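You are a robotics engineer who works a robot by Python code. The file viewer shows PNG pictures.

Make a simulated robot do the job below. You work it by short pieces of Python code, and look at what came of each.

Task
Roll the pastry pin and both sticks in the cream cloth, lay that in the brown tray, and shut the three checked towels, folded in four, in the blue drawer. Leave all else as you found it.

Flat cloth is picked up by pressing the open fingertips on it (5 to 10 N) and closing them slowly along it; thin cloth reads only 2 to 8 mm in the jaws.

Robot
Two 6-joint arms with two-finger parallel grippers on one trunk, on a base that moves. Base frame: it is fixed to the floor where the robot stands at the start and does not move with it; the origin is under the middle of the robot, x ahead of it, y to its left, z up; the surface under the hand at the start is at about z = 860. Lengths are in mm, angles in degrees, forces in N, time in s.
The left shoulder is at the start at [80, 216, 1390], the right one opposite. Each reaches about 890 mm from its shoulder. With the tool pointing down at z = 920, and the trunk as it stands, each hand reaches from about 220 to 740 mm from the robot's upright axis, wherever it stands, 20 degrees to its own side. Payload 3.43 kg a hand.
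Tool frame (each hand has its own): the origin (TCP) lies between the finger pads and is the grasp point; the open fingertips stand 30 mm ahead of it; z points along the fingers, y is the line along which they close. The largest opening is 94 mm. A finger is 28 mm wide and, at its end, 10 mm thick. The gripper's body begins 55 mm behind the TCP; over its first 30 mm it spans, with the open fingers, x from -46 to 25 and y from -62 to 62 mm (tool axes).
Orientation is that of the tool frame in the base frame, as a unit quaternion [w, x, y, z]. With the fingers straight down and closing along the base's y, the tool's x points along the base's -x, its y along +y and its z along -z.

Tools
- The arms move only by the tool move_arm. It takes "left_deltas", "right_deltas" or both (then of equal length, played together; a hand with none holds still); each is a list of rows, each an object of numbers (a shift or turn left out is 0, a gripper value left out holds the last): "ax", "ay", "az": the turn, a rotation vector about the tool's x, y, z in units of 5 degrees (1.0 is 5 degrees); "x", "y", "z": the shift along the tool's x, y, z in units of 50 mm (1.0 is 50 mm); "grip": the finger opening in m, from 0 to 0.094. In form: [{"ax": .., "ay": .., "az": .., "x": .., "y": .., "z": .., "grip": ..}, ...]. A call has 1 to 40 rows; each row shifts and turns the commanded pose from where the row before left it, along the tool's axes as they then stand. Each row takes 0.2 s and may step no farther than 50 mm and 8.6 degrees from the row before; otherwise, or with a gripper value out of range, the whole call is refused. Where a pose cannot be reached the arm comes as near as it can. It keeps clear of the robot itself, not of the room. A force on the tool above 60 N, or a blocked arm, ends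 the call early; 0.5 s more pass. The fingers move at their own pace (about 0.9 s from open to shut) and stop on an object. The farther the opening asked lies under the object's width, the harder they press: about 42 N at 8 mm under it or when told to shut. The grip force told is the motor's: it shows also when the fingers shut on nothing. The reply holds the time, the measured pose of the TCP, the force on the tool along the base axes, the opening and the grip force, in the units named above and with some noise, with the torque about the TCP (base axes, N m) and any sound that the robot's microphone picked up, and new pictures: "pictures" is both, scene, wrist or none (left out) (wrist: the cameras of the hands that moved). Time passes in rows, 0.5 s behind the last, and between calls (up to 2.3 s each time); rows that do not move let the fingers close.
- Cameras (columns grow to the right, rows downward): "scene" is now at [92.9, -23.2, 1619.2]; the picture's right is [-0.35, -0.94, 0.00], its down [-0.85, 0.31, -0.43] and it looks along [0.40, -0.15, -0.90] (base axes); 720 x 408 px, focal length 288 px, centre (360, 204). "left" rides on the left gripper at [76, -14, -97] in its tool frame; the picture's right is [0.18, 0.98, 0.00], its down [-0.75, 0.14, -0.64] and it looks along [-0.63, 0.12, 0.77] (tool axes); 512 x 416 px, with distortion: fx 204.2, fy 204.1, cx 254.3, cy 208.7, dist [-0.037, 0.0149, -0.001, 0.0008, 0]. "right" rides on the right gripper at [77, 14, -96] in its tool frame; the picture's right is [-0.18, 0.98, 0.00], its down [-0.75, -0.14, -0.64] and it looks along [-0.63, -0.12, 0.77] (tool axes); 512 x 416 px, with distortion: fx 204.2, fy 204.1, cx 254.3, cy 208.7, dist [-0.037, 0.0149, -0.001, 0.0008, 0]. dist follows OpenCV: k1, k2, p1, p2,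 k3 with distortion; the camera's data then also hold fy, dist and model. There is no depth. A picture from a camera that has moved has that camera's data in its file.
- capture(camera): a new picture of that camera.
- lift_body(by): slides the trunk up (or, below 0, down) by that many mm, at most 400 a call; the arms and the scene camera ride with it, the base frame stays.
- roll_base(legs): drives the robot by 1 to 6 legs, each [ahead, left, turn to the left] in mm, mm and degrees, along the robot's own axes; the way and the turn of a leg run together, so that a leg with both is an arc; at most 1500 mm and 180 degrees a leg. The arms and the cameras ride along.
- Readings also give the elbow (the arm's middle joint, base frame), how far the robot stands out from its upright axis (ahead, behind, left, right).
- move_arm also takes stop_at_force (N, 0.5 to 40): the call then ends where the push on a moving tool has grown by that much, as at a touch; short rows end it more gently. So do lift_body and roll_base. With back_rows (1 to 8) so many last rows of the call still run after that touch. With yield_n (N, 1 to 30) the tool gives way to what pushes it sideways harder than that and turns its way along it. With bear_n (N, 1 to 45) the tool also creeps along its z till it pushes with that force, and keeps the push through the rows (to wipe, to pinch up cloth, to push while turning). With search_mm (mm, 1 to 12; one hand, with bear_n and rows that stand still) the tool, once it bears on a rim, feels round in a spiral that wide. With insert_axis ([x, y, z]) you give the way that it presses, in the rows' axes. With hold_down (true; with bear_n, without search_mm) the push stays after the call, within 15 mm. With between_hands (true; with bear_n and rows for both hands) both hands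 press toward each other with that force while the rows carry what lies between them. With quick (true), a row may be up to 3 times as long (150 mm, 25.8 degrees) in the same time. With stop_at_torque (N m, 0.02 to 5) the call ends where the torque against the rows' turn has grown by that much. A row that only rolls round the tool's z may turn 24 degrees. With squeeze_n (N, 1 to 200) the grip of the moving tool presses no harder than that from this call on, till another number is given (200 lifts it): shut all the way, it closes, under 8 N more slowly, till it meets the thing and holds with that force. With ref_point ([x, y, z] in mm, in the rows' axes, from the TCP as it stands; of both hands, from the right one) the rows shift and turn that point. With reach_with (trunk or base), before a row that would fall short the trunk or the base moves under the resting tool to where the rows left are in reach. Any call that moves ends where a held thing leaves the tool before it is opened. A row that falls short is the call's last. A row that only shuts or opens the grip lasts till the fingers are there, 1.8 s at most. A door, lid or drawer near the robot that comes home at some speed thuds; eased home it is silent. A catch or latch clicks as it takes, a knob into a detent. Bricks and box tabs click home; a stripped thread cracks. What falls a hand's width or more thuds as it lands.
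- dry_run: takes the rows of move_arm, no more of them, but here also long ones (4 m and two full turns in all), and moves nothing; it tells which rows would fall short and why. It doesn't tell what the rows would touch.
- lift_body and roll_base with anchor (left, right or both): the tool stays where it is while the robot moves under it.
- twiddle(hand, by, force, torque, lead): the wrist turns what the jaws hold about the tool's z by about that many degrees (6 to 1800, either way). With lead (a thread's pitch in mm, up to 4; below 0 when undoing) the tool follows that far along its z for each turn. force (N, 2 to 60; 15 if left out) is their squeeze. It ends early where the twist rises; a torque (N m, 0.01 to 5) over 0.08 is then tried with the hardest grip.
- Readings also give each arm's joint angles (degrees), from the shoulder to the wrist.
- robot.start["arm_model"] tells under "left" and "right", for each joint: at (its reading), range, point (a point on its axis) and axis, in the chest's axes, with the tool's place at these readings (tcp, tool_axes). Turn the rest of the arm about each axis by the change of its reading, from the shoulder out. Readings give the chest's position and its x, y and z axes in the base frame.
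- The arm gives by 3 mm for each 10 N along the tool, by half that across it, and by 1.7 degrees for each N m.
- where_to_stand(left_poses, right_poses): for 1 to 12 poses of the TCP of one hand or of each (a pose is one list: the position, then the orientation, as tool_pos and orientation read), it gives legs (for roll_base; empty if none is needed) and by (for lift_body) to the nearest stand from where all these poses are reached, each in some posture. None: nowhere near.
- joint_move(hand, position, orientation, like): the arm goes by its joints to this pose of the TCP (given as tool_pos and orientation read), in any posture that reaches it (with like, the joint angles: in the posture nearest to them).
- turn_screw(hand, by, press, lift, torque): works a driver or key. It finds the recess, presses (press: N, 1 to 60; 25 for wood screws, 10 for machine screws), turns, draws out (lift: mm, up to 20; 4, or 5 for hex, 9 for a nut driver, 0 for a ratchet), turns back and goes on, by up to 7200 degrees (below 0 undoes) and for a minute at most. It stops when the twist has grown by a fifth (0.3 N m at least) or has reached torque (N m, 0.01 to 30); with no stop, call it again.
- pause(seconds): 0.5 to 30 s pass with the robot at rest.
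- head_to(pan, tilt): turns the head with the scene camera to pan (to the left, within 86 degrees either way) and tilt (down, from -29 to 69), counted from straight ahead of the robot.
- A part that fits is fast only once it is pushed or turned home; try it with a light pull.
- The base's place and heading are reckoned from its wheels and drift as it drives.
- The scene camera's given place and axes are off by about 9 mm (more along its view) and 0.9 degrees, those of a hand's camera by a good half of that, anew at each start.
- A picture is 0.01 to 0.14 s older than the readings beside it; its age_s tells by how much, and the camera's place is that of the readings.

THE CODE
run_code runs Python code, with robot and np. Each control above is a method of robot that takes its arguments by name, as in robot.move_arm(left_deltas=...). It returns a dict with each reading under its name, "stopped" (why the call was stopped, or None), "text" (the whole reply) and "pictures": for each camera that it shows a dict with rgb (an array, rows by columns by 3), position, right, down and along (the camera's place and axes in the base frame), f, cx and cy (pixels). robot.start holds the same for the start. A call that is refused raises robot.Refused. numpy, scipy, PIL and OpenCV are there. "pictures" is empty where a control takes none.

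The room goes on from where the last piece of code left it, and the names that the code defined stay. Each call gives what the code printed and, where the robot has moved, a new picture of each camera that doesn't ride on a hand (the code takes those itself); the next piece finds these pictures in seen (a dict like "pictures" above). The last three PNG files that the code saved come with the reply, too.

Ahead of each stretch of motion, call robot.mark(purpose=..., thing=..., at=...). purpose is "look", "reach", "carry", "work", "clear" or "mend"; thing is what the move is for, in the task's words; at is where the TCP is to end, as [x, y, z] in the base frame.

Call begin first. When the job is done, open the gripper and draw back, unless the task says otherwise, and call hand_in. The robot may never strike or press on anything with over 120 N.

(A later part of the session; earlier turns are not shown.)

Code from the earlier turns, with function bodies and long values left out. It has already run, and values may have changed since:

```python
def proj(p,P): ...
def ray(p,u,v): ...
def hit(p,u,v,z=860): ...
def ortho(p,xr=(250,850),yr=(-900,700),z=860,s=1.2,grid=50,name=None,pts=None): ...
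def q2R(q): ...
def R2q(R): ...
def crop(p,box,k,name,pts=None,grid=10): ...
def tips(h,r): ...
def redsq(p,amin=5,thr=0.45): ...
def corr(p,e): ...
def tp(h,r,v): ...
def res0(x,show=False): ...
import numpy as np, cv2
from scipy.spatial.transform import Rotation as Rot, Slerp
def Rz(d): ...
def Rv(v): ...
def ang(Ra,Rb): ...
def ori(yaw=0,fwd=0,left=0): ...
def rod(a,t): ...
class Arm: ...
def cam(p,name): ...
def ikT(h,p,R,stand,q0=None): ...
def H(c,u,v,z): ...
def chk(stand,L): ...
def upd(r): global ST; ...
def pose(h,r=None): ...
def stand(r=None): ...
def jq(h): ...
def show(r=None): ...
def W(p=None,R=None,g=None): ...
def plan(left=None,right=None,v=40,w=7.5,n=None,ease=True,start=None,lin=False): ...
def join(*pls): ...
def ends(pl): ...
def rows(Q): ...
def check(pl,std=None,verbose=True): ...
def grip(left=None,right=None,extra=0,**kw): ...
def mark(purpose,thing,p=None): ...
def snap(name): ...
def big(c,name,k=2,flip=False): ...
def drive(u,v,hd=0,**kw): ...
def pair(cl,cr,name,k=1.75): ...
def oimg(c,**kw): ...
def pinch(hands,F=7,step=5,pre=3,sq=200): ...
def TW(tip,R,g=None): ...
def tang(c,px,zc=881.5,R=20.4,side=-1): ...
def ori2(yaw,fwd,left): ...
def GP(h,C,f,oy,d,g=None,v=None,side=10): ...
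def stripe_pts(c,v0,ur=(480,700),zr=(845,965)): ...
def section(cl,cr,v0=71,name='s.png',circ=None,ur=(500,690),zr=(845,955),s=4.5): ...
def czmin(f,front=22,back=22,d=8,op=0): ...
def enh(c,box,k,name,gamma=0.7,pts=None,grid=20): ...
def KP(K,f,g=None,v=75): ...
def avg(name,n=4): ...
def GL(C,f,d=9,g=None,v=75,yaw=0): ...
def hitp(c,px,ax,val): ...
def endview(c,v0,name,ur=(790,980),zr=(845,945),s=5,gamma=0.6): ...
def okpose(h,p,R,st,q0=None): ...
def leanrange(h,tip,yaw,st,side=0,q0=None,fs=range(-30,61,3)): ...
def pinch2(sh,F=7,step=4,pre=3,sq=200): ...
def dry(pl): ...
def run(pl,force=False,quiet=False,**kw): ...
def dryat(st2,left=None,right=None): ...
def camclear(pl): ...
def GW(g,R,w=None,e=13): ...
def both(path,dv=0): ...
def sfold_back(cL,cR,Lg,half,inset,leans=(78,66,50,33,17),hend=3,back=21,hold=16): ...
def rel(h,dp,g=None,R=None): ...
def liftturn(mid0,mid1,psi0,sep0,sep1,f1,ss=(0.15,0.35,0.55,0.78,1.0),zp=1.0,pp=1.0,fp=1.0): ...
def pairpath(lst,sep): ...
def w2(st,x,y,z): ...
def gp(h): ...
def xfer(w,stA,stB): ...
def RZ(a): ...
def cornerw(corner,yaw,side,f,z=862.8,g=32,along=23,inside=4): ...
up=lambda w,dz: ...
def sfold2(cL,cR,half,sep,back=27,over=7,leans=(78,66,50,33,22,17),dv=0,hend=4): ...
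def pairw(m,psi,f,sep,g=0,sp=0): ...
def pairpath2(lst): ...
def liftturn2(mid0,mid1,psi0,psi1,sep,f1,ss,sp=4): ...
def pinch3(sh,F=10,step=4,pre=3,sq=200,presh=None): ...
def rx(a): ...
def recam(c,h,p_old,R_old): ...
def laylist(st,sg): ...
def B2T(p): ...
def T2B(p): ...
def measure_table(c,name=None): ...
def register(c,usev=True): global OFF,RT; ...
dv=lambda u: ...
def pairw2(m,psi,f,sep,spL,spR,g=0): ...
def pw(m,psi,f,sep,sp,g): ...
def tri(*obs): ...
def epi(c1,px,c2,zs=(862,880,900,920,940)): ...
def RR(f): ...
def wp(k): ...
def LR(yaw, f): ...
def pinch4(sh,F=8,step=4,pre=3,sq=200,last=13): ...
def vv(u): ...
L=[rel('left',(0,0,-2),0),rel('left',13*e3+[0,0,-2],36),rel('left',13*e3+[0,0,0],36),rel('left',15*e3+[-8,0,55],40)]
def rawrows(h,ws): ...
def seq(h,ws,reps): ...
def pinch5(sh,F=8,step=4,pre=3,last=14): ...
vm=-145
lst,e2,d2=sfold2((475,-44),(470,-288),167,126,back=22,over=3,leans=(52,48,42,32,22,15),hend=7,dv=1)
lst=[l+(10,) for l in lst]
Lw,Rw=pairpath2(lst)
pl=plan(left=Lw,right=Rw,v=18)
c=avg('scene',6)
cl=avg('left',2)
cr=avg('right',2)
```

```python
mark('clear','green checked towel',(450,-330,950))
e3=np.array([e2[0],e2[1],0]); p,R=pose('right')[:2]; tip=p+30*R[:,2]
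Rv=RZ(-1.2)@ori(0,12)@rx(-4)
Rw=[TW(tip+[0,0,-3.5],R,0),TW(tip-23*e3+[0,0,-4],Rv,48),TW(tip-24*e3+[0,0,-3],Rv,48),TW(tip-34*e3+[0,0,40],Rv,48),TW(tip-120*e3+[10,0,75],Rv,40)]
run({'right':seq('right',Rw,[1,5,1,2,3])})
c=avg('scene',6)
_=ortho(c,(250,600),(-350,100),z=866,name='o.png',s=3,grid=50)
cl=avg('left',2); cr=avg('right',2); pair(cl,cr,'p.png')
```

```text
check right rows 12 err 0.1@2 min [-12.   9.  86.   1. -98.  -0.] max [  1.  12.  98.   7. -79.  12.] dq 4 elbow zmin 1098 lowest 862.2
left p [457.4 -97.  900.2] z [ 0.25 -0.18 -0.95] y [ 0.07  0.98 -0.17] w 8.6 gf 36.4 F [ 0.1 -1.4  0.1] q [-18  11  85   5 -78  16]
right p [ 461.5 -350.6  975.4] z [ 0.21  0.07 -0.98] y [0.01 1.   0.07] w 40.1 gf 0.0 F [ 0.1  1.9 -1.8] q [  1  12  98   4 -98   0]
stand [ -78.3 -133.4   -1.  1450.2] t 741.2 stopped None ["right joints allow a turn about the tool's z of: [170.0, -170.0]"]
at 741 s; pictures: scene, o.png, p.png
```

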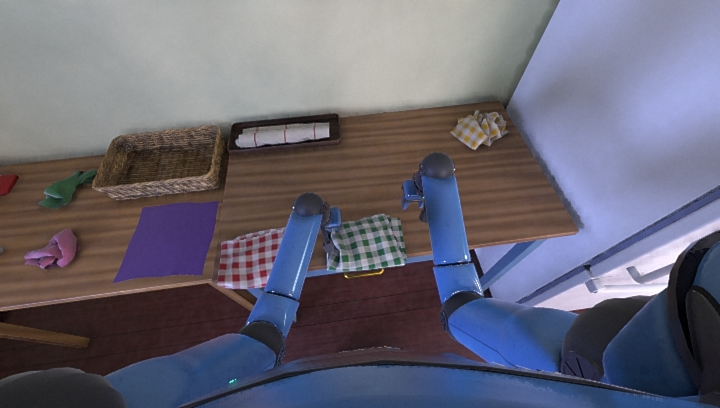

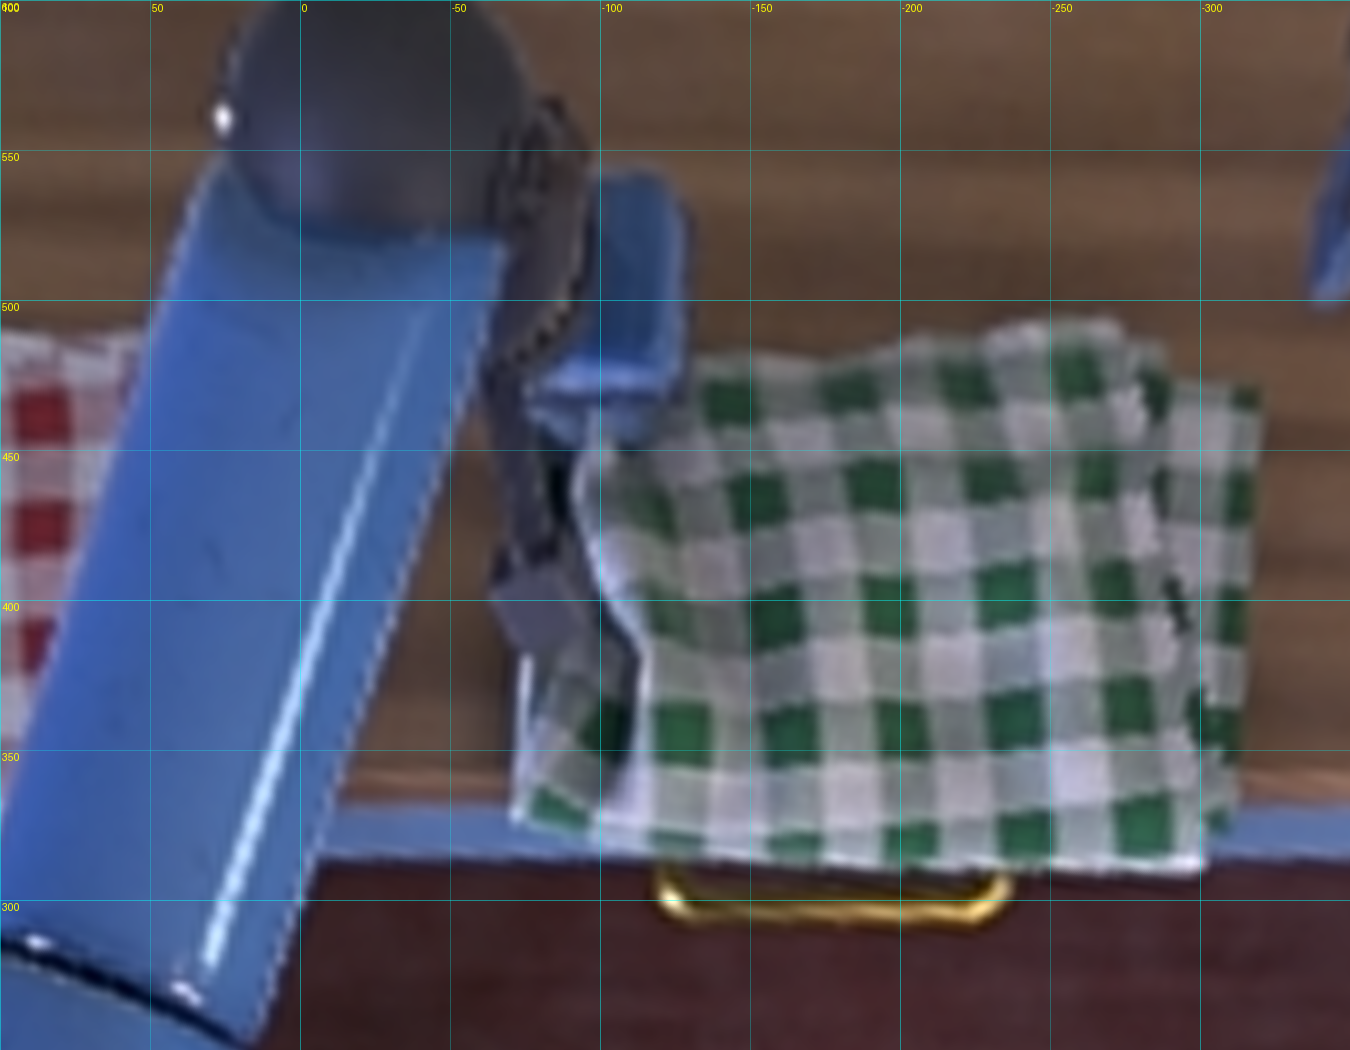

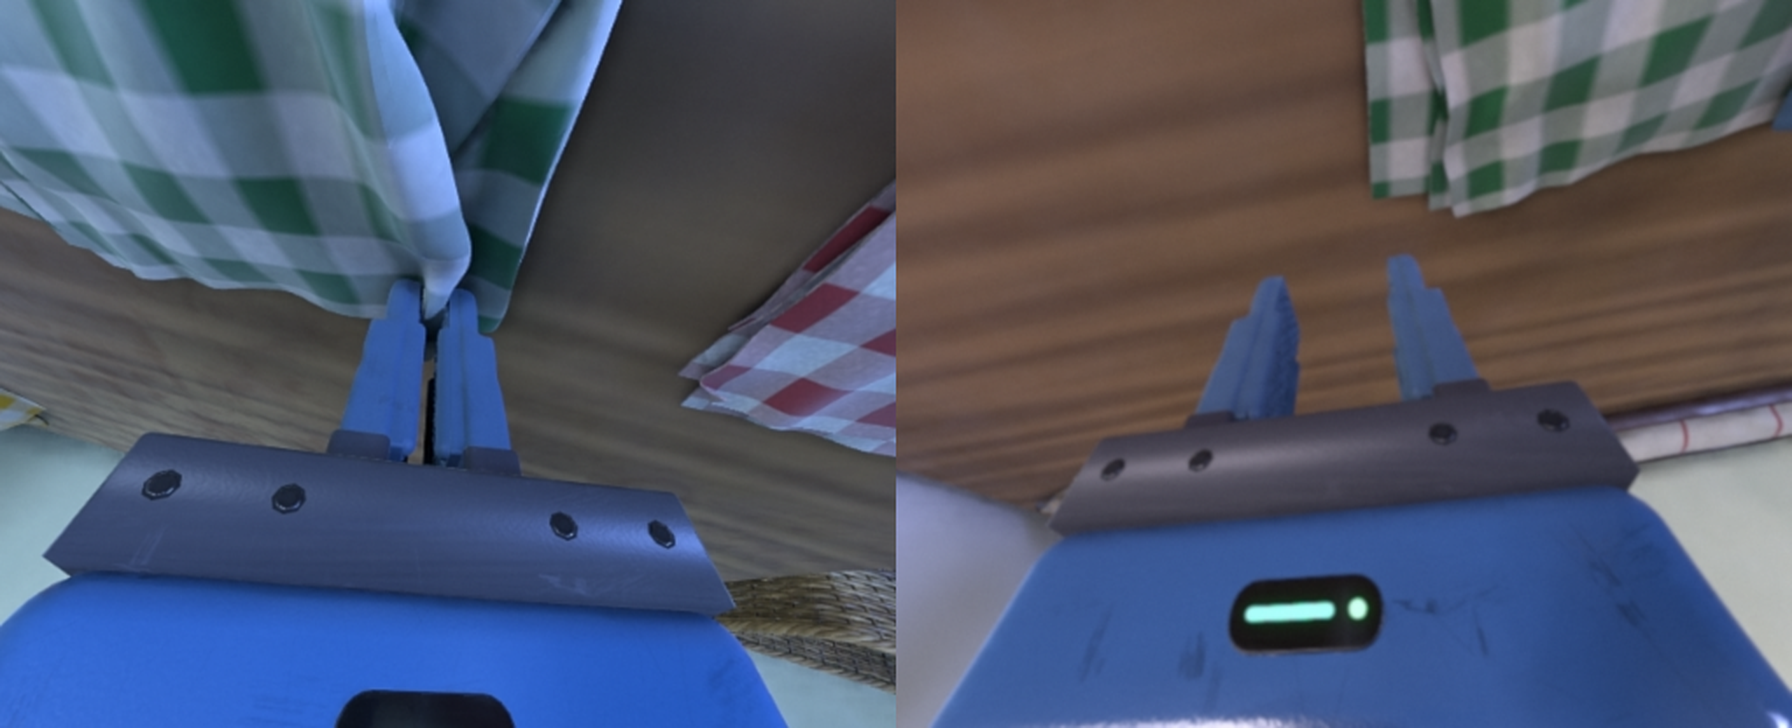

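```python
mark('mend','green checked towel',(458,-104,897))
p,R=pose('left')[:2]; tip=p+30*R[:,2]; print(tip)
B=RZ(-1.2)@ori(0,12)
L=[TW(tip+[-4,0,30],B@rx(-8),0),TW(tip+[-3,6,22],B@rx(-16),0),TW(tip+[-2,-4,4],B@rx(-10),0),TW(tip+[-2,-5,-1],B@rx(0),0)]
run({'left':seq('left',L,[3,2,3,2])})
c=avg('scene',6)
_=ortho(c,(250,600),(-350,100),z=866,name='o.png',s=3,grid=50)
cl=avg('left',2); cr=avg('right',2); pair(cl,cr,'p.png')
```

```text
[ 464.82199292 -102.47270886  871.65530853]
Traceback (most recent call last):
  File "code258", line 4, in <module>
    B=RZ(-1.2)@ori(0,12)
               ~~~^^^^^^
TypeError: 'numpy.ndarray' object is not callable
at 741 s; pictures: none, as the robot has not moved
```

```python
import dis,types
users=[k for k,v in list(globals().items()) if isinstance(v,types.FunctionType) and 'Rv' in v.__code__.co_names]
print(users)
dis.dis(ori)
# all global names used by helper functions, to avoid overwriting them
names=set()
def coll(co):
    for i in dis.get_instructions(co):
        if i.opname in('LOAD_GLOBAL','STORE_GLOBAL'): names.add(i.argval)
    for k in co.co_consts:
        if isinstance(k,types.CodeType): coll(k)
for k,v in list(globals().items()):
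    if isinstance(v,types.FunctionType) and v.__globals__ is globals(): coll(v.__code__)
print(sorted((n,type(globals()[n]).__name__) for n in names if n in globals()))
```

```text
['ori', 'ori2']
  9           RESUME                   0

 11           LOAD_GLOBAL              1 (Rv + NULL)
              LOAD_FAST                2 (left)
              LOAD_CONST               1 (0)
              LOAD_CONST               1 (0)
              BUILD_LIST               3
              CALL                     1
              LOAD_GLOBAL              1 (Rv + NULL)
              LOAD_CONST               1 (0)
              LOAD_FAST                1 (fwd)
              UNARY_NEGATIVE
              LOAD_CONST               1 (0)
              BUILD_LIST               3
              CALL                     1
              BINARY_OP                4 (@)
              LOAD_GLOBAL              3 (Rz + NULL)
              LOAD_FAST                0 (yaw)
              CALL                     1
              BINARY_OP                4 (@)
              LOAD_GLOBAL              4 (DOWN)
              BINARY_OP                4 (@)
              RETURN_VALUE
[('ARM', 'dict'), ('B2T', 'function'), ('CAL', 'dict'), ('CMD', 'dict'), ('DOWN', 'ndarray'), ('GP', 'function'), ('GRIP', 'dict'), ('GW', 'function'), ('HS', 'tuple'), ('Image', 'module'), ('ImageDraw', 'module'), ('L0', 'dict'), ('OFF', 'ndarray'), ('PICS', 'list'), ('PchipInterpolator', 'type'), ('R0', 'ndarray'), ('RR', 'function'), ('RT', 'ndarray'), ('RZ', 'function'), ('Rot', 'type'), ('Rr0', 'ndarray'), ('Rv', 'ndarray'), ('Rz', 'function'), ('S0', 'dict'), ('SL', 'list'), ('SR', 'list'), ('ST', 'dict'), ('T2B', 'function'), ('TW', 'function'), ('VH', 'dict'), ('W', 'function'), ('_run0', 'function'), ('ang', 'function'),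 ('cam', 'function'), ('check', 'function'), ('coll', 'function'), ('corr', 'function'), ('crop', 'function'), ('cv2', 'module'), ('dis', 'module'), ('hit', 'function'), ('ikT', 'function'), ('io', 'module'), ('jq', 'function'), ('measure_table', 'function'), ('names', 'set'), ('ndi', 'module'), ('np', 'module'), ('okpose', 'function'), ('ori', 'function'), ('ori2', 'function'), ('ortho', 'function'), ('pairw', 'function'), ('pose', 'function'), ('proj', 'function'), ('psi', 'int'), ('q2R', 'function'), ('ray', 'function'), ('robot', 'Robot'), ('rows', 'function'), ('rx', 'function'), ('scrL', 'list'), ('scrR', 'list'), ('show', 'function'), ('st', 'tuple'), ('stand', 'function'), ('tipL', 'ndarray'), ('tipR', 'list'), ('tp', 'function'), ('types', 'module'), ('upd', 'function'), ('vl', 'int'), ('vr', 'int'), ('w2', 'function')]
at 741 s; pictures: none, as the robot has not moved
```

```python
def Rv(v): return Rot.from_rotvec(np.array(v,float),degrees=True).as_matrix()
assert np.allclose(ori(0,30),LR(0,30),atol=1e-6) and abs(ori(0,30)[0,2]-0.5)<1e-6
mark('mend','green checked towel',(458,-104,897))
p,R=pose('left')[:2]; tip=p+30*R[:,2]; print(tip)
Bm=RZ(-1.2)@ori(0,12)
L=[TW(tip+[-4,0,30],Bm@rx(-8),0),TW(tip+[-3,6,22],Bm@rx(-16),0),TW(tip+[-2,-4,4],Bm@rx(-10),0),TW(tip+[-2,-5,-1],Bm@rx(0),0)]
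run({'left':seq('left',L,[3,2,3,2])})
c=avg('scene',6)
_=ortho(c,(250,600),(-350,100),z=866,name='o.png',s=3,grid=50)
cl=avg('left',2); cr=avg('right',2); pair(cl,cr,'p.png')
```

```text
[ 464.82199292 -102.47270886  871.65530853]
 check left rows 10 err 0.2@6 min [-30.  11.  76. -20. -93.  16.] max [-18.  19.  85.   5. -78.  30.] dq 6 elbow zmin 1102 lowest 866.6
left p [ 456.  -106.8  899.7] z [ 0.21 -0.   -0.98] y [0.01 1.   0.  ] w 8.6 gf 37.3 F [ 1.1 -1.7  1.1] q [-24  15  80  -5 -84  24]
right p [ 461.8 -349.7  975.6] z [ 0.21  0.06 -0.98] y [0.01 1.   0.07] w 40.1 gf 0.1 F [-0.2  1.1 -2.3] q [  1  12  98   4 -98   0]
stand [ -78.5 -132.2   -1.  1450.2] t 743.6 stopped None ["left joints allow a turn about the tool's z of: [190.0, -140.0]"]
at 744 s; pictures: scene, o.png, p.png
```

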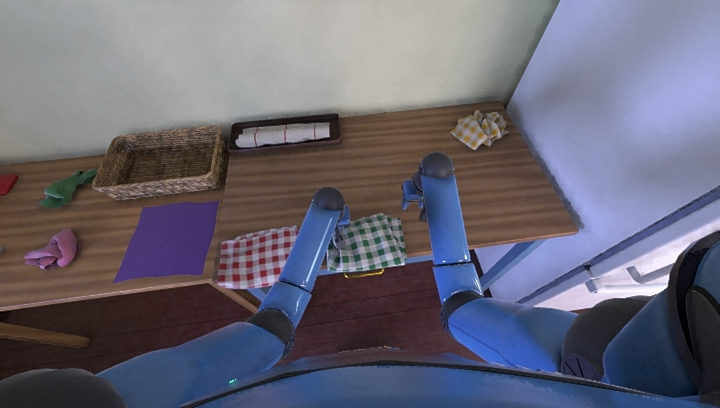

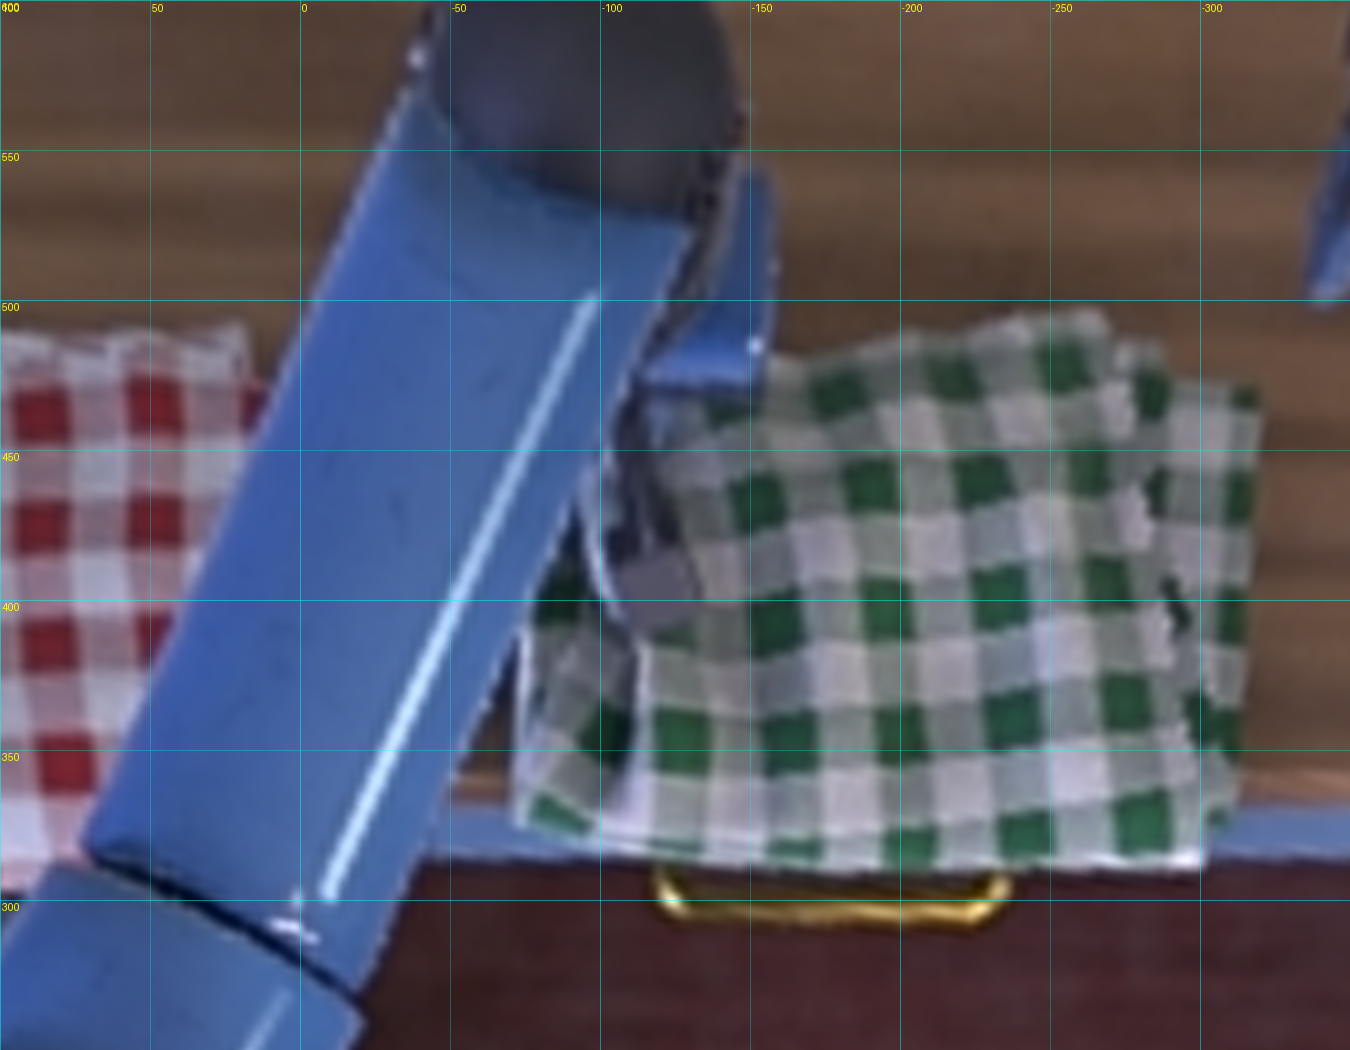

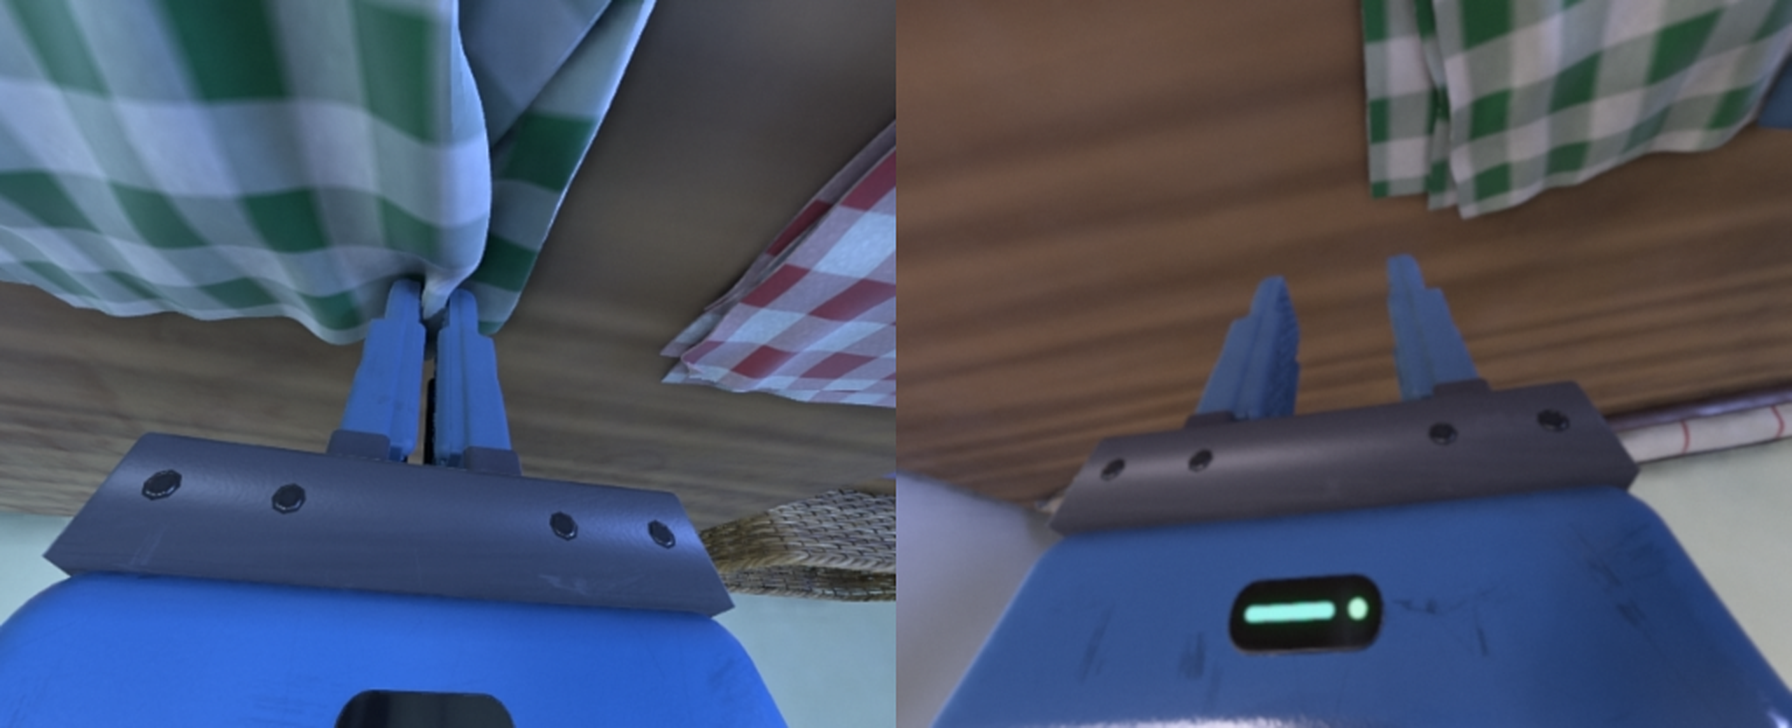

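```python
mark('mend','green checked towel',(448,-245,895))
Bm=RZ(-1.2)@ori(0,4)
p,R=pose('left')[:2]; tip=p+30*R[:,2]; print(tip)
L=[TW((461,-106,873),Bm@rx(6),24),TW((459,-106,873),Bm@rx(12),40),TW((458,-106,868.3),Bm@rx(12),40)]
Rd=RZ(-1.2)@ori(0,0)
Rw=[TW((455,-290,915),RZ(-1.2)@ori(0,6),16),TW((448,-247,885),Rd,0),TW((448,-246,869),Rd,0)]
run({'left':seq('left',L,[3,3,2]),'right':seq('right',Rw,[3,3,2])})
c=avg('scene',6)
_=ortho(c,(250,600),(-350,100),z=866,name='o.png',s=3,grid=50)
cl=avg('left',2); cr=avg('right',2); pair(cl,cr,'p.png')
```

```text
[ 462.37156191 -106.9186271   870.38893603]
 check left rows 8 err 0.2@6 min [-24.  15.  76.  -5. -89.  16.] max [-17.  18.  80.  10. -84.  24.] dq 3 elbow zmin 1110 lowest 861.2
 check right rows 8 err 0.1@8 min [-14.  12.  77.  -1. -98.  -0.] max [  1.  17.  98.   4. -95.  14.] dq 4 elbow zmin 1103 lowest 869.0
left p [456.2 -99.6 898.1] z [ 0.06 -0.21 -0.98] y [ 0.04  0.98 -0.21] w 39.6 gf 0.2 F [ 0.3 -1.1  0.9] q [-16  17  77  10 -87  16]
right p [ 448.3 -246.1  898.9] z [-0. -0. -1.] y [ 0.02  1.   -0.  ] w 0.0 gf 32.1 F [ 2.3  0.7 -1.1] q [-14  17  77   0 -95  14]
stand [ -78.5 -133.    -1.  1450.2] t 745.6 stopped None ["left joints allow a turn about the tool's z of: [180.0, -150.0]", "right joints allow a turn about the tool's z of: [150.0, -180.0]"]
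at 746 s; pictures: scene, o.png, p.png
```

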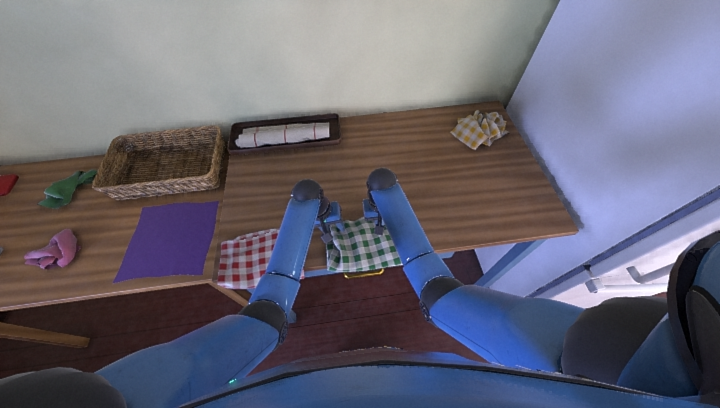

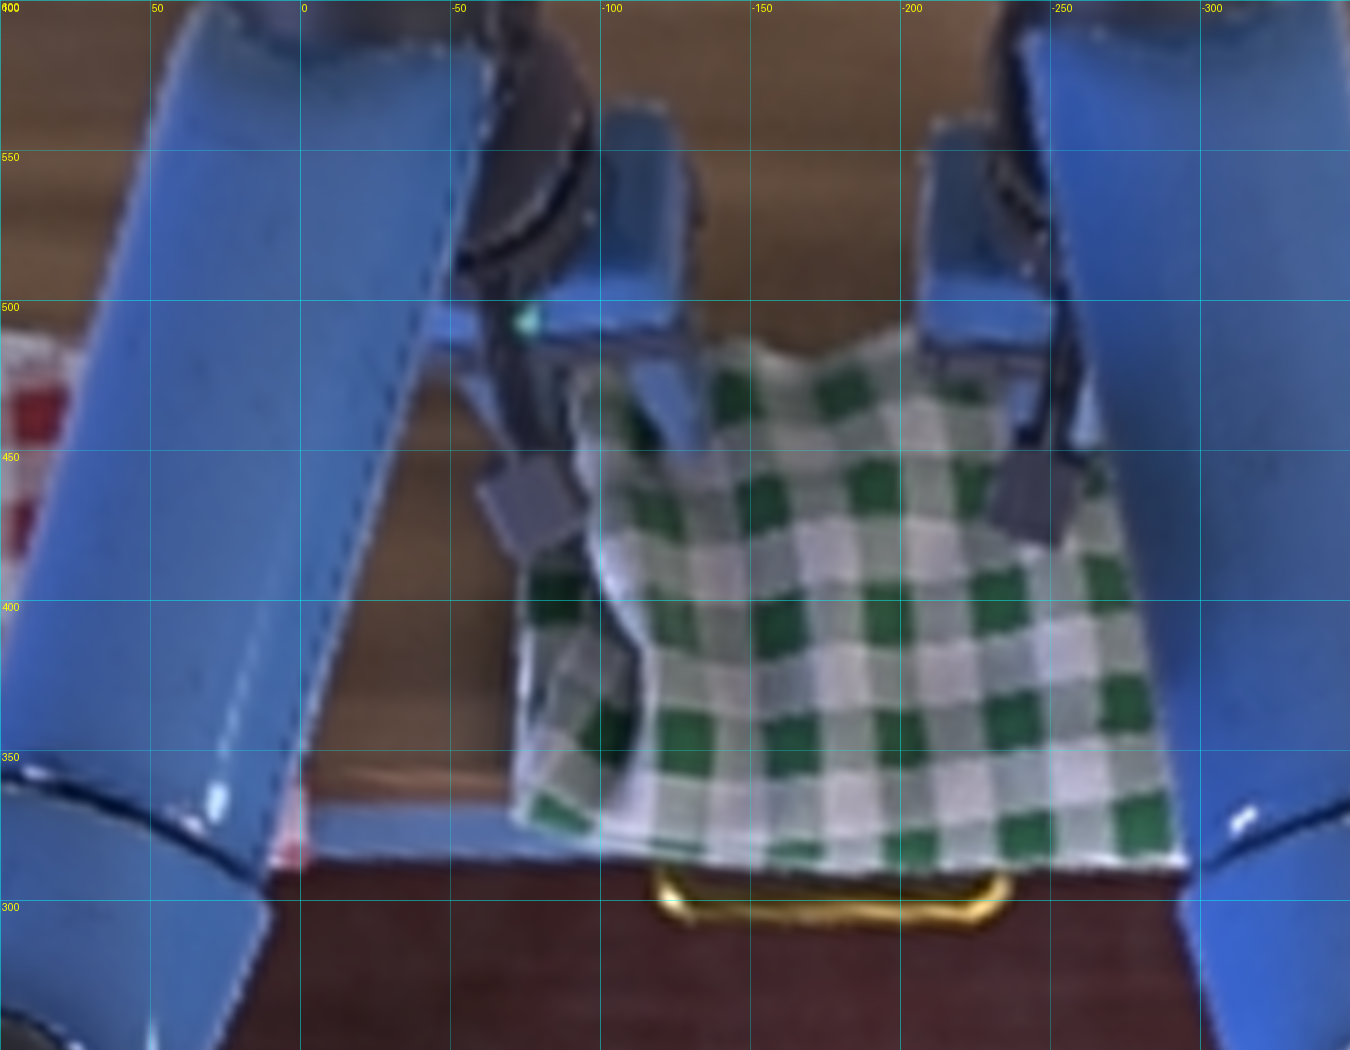

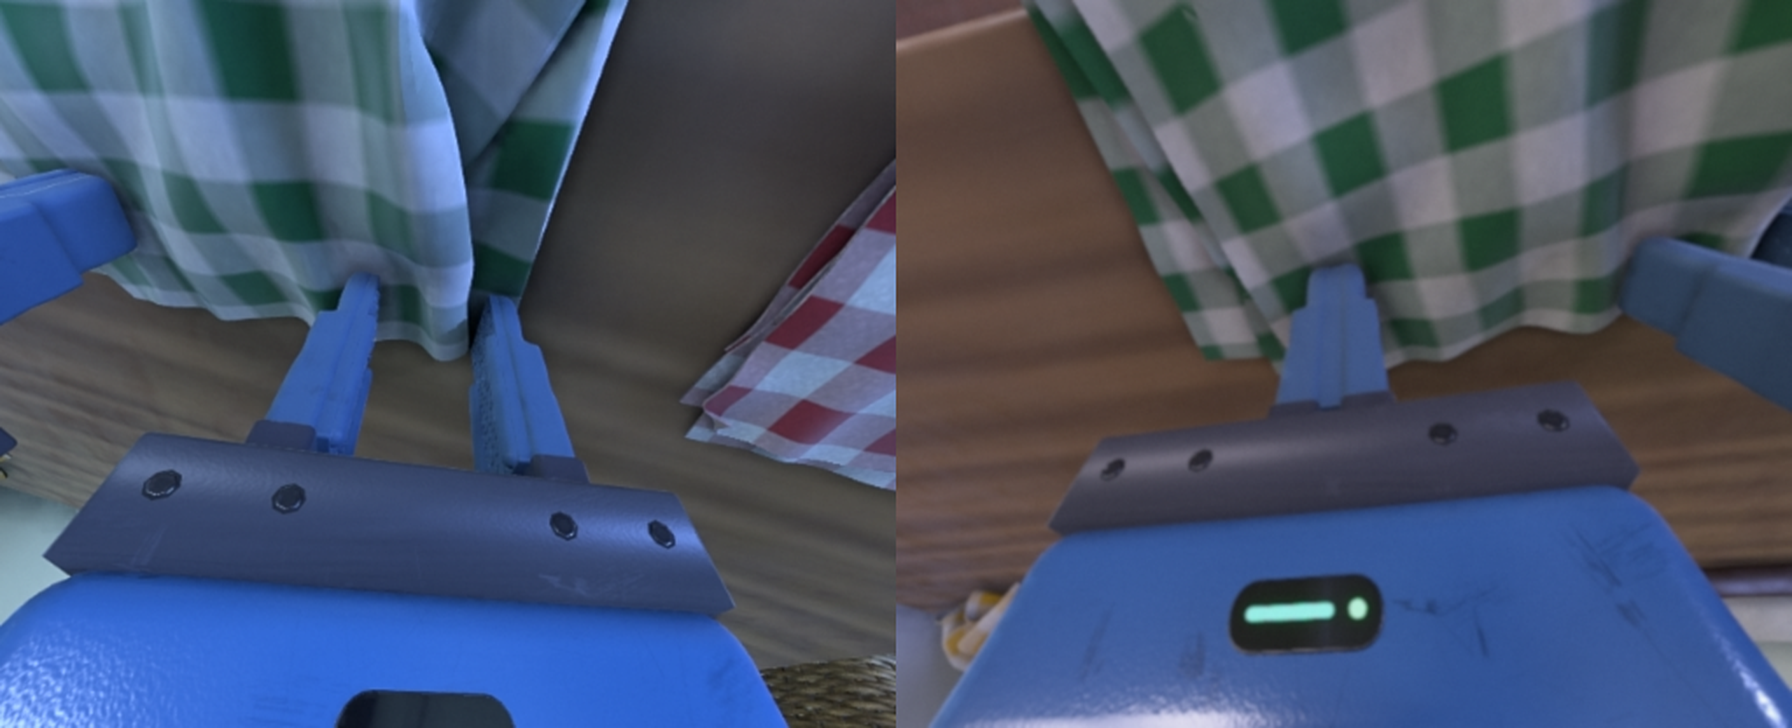

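```python
run({'left':seq('left',[rel('left',(0,0,-1.5),40)],[1]),'right':seq('right',[rel('right',(0,0,-3),0)],[1])},quiet=True)
R=pose('right')[1]; dd=R.T@np.array([-13,-40,0.])
rws=[{'x':0.0}]*2+[{'x':float(dd[0]/6/50),'y':float(dd[1]/6/50)}]*6
r=upd(robot.move_arm(right_deltas=rws,bear_n=3)); show()
c=avg('scene',6)
_=ortho(c,(250,600),(-350,100),z=866,name='o.png',s=3,grid=50)
cl=avg('left',2); cr=avg('right',2); pair(cl,cr,'p.png')
```

```text
left p [ 456.4 -100.1  897.7] z [ 0.06 -0.21 -0.98] y [ 0.04  0.98 -0.21] w 39.6 gf 0.1 F [-0.1 -1.7  3.3] q [-16  17  76  10 -87  16]
right p [ 435.9 -284.5  893.7] z [ 0.  0. -1.] y [0.02 1.   0.  ] w 0.0 gf 32.2 F [3.3 3.9 3.9] q [ -9  14  81   0 -95  10]
stand [ -79.  -132.9   -1.  1450.2] t 748.3 stopped None ["right joints allow a turn about the tool's z of: [160.0, -180.0]"]
at 748 s; pictures: scene, o.png, p.png
```

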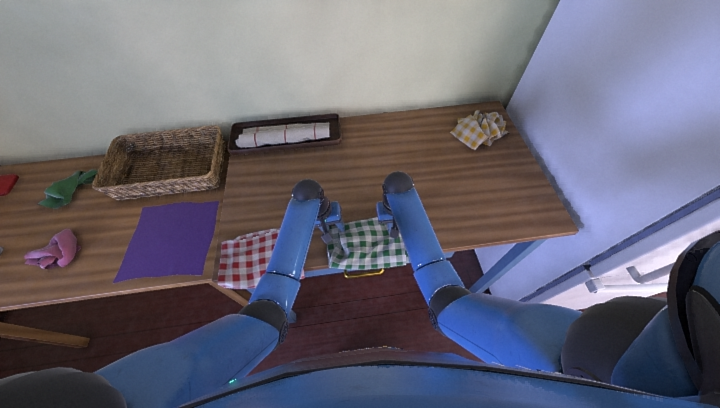

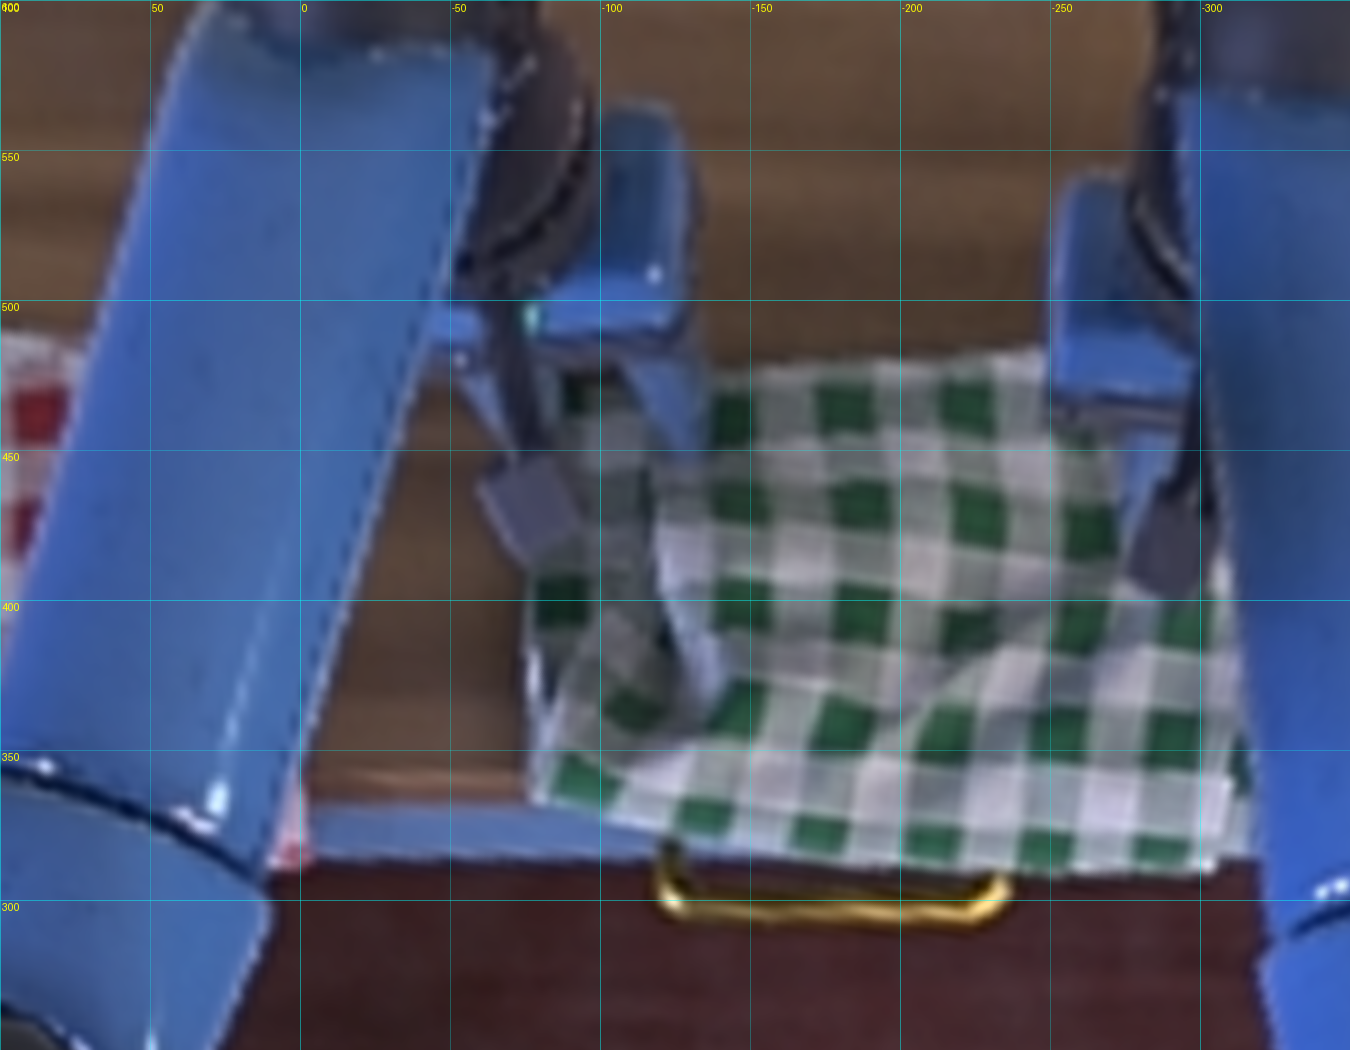

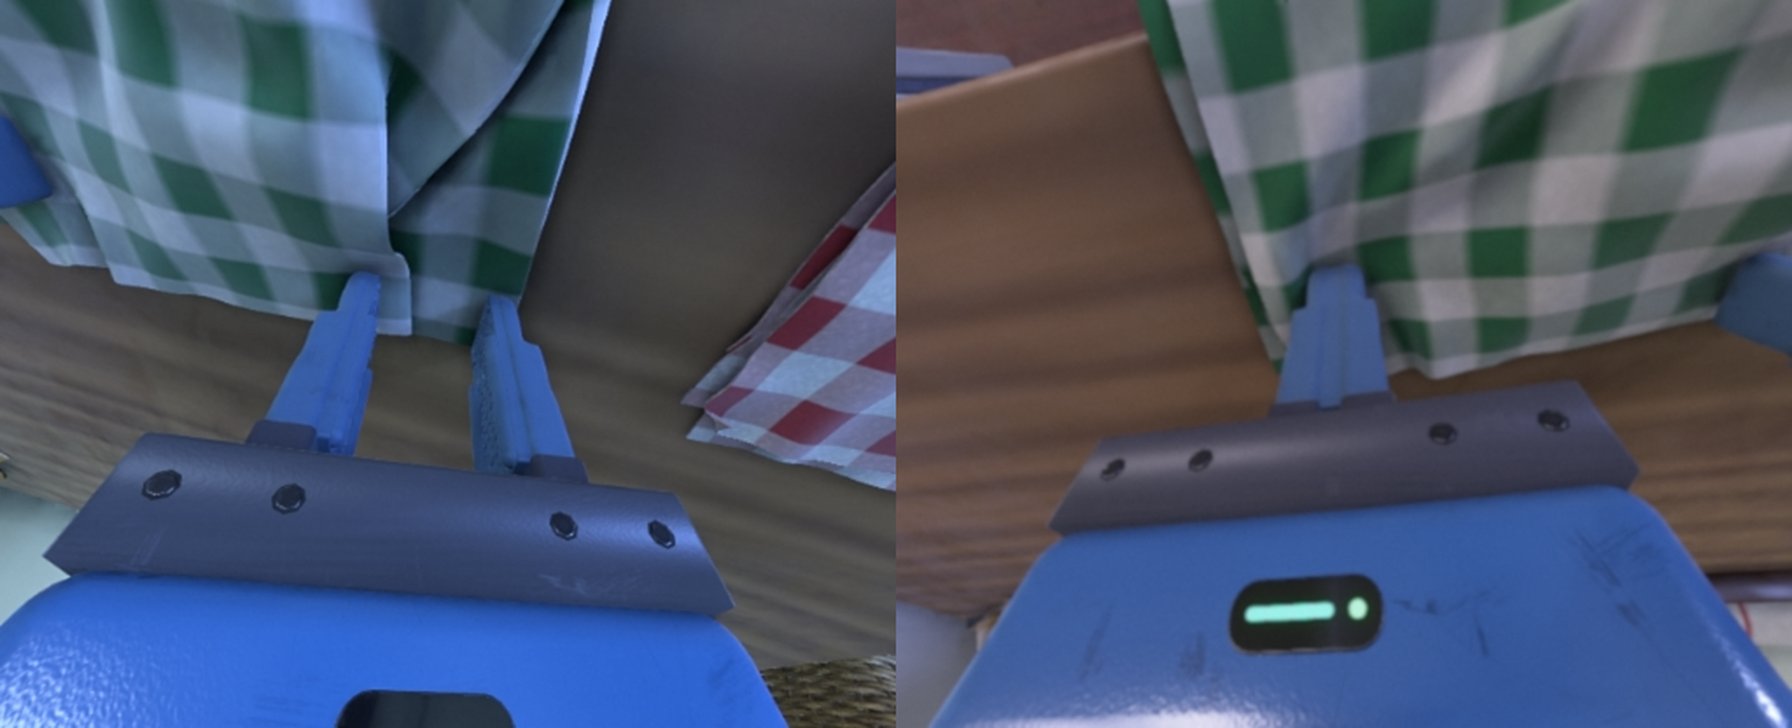

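```python
mark('clear','green checked towel',(480,-330,1000))
L=[rel('left',(0,3,25),40),TW((480,-60,985),ori(0,14),32)]
Rw=[rel('right',(0,0,25),0),TW((530,-340,985),ori(0,16),32)]
run(plan(left=L,right=Rw,v=30))
c=avg('scene',8); big(c,'s.png',2)
_=ortho(c,(250,600),(-400,300),z=866,name='o.png',s=2,grid=50)
_=enh(c,(440,100,520,160),14,'e.png',gamma=0.8)
```

```text
check left rows 7 err 0.0@3 min [ -18.   16.   76.   -5. -102.   16.] max [-16.  17.  98.  10. -87.  17.] dq 4 elbow zmin 1113 lowest 861.4
 check right rows 7 err 0.0@5 min [  -9.   14.   81.   -1. -104.    1.] max [ -2.  20.  93.   0. -95.  10.] dq 4 elbow zmin 1108 lowest 863.6
left p [ 472.   -59.6 1013.1] z [ 0.25  0.   -0.97] y [-0.  1.  0.] w 32.6 gf 0.0 F [-1.1 -1.3 -2.8] q [ -18   16   99   -5 -101   17]
right p [ 522.5 -341.6 1012.1] z [ 0.27 -0.   -0.96] y [ 0.  1. -0.] w 32.4 gf 0.0 F [ 1.4  1.5 -2.9] q [ -2  20  92   0 -97   1]
stand [ -78.2 -132.9   -1.  1450.2] t 750.4 stopped None ["left joints allow a turn about the tool's z of: [190.0, -150.0]", "right joints allow a turn about the tool's z of: [170.0, -170.0]"]
at 750 s; pictures: scene, s.png, o.png, e.png
```

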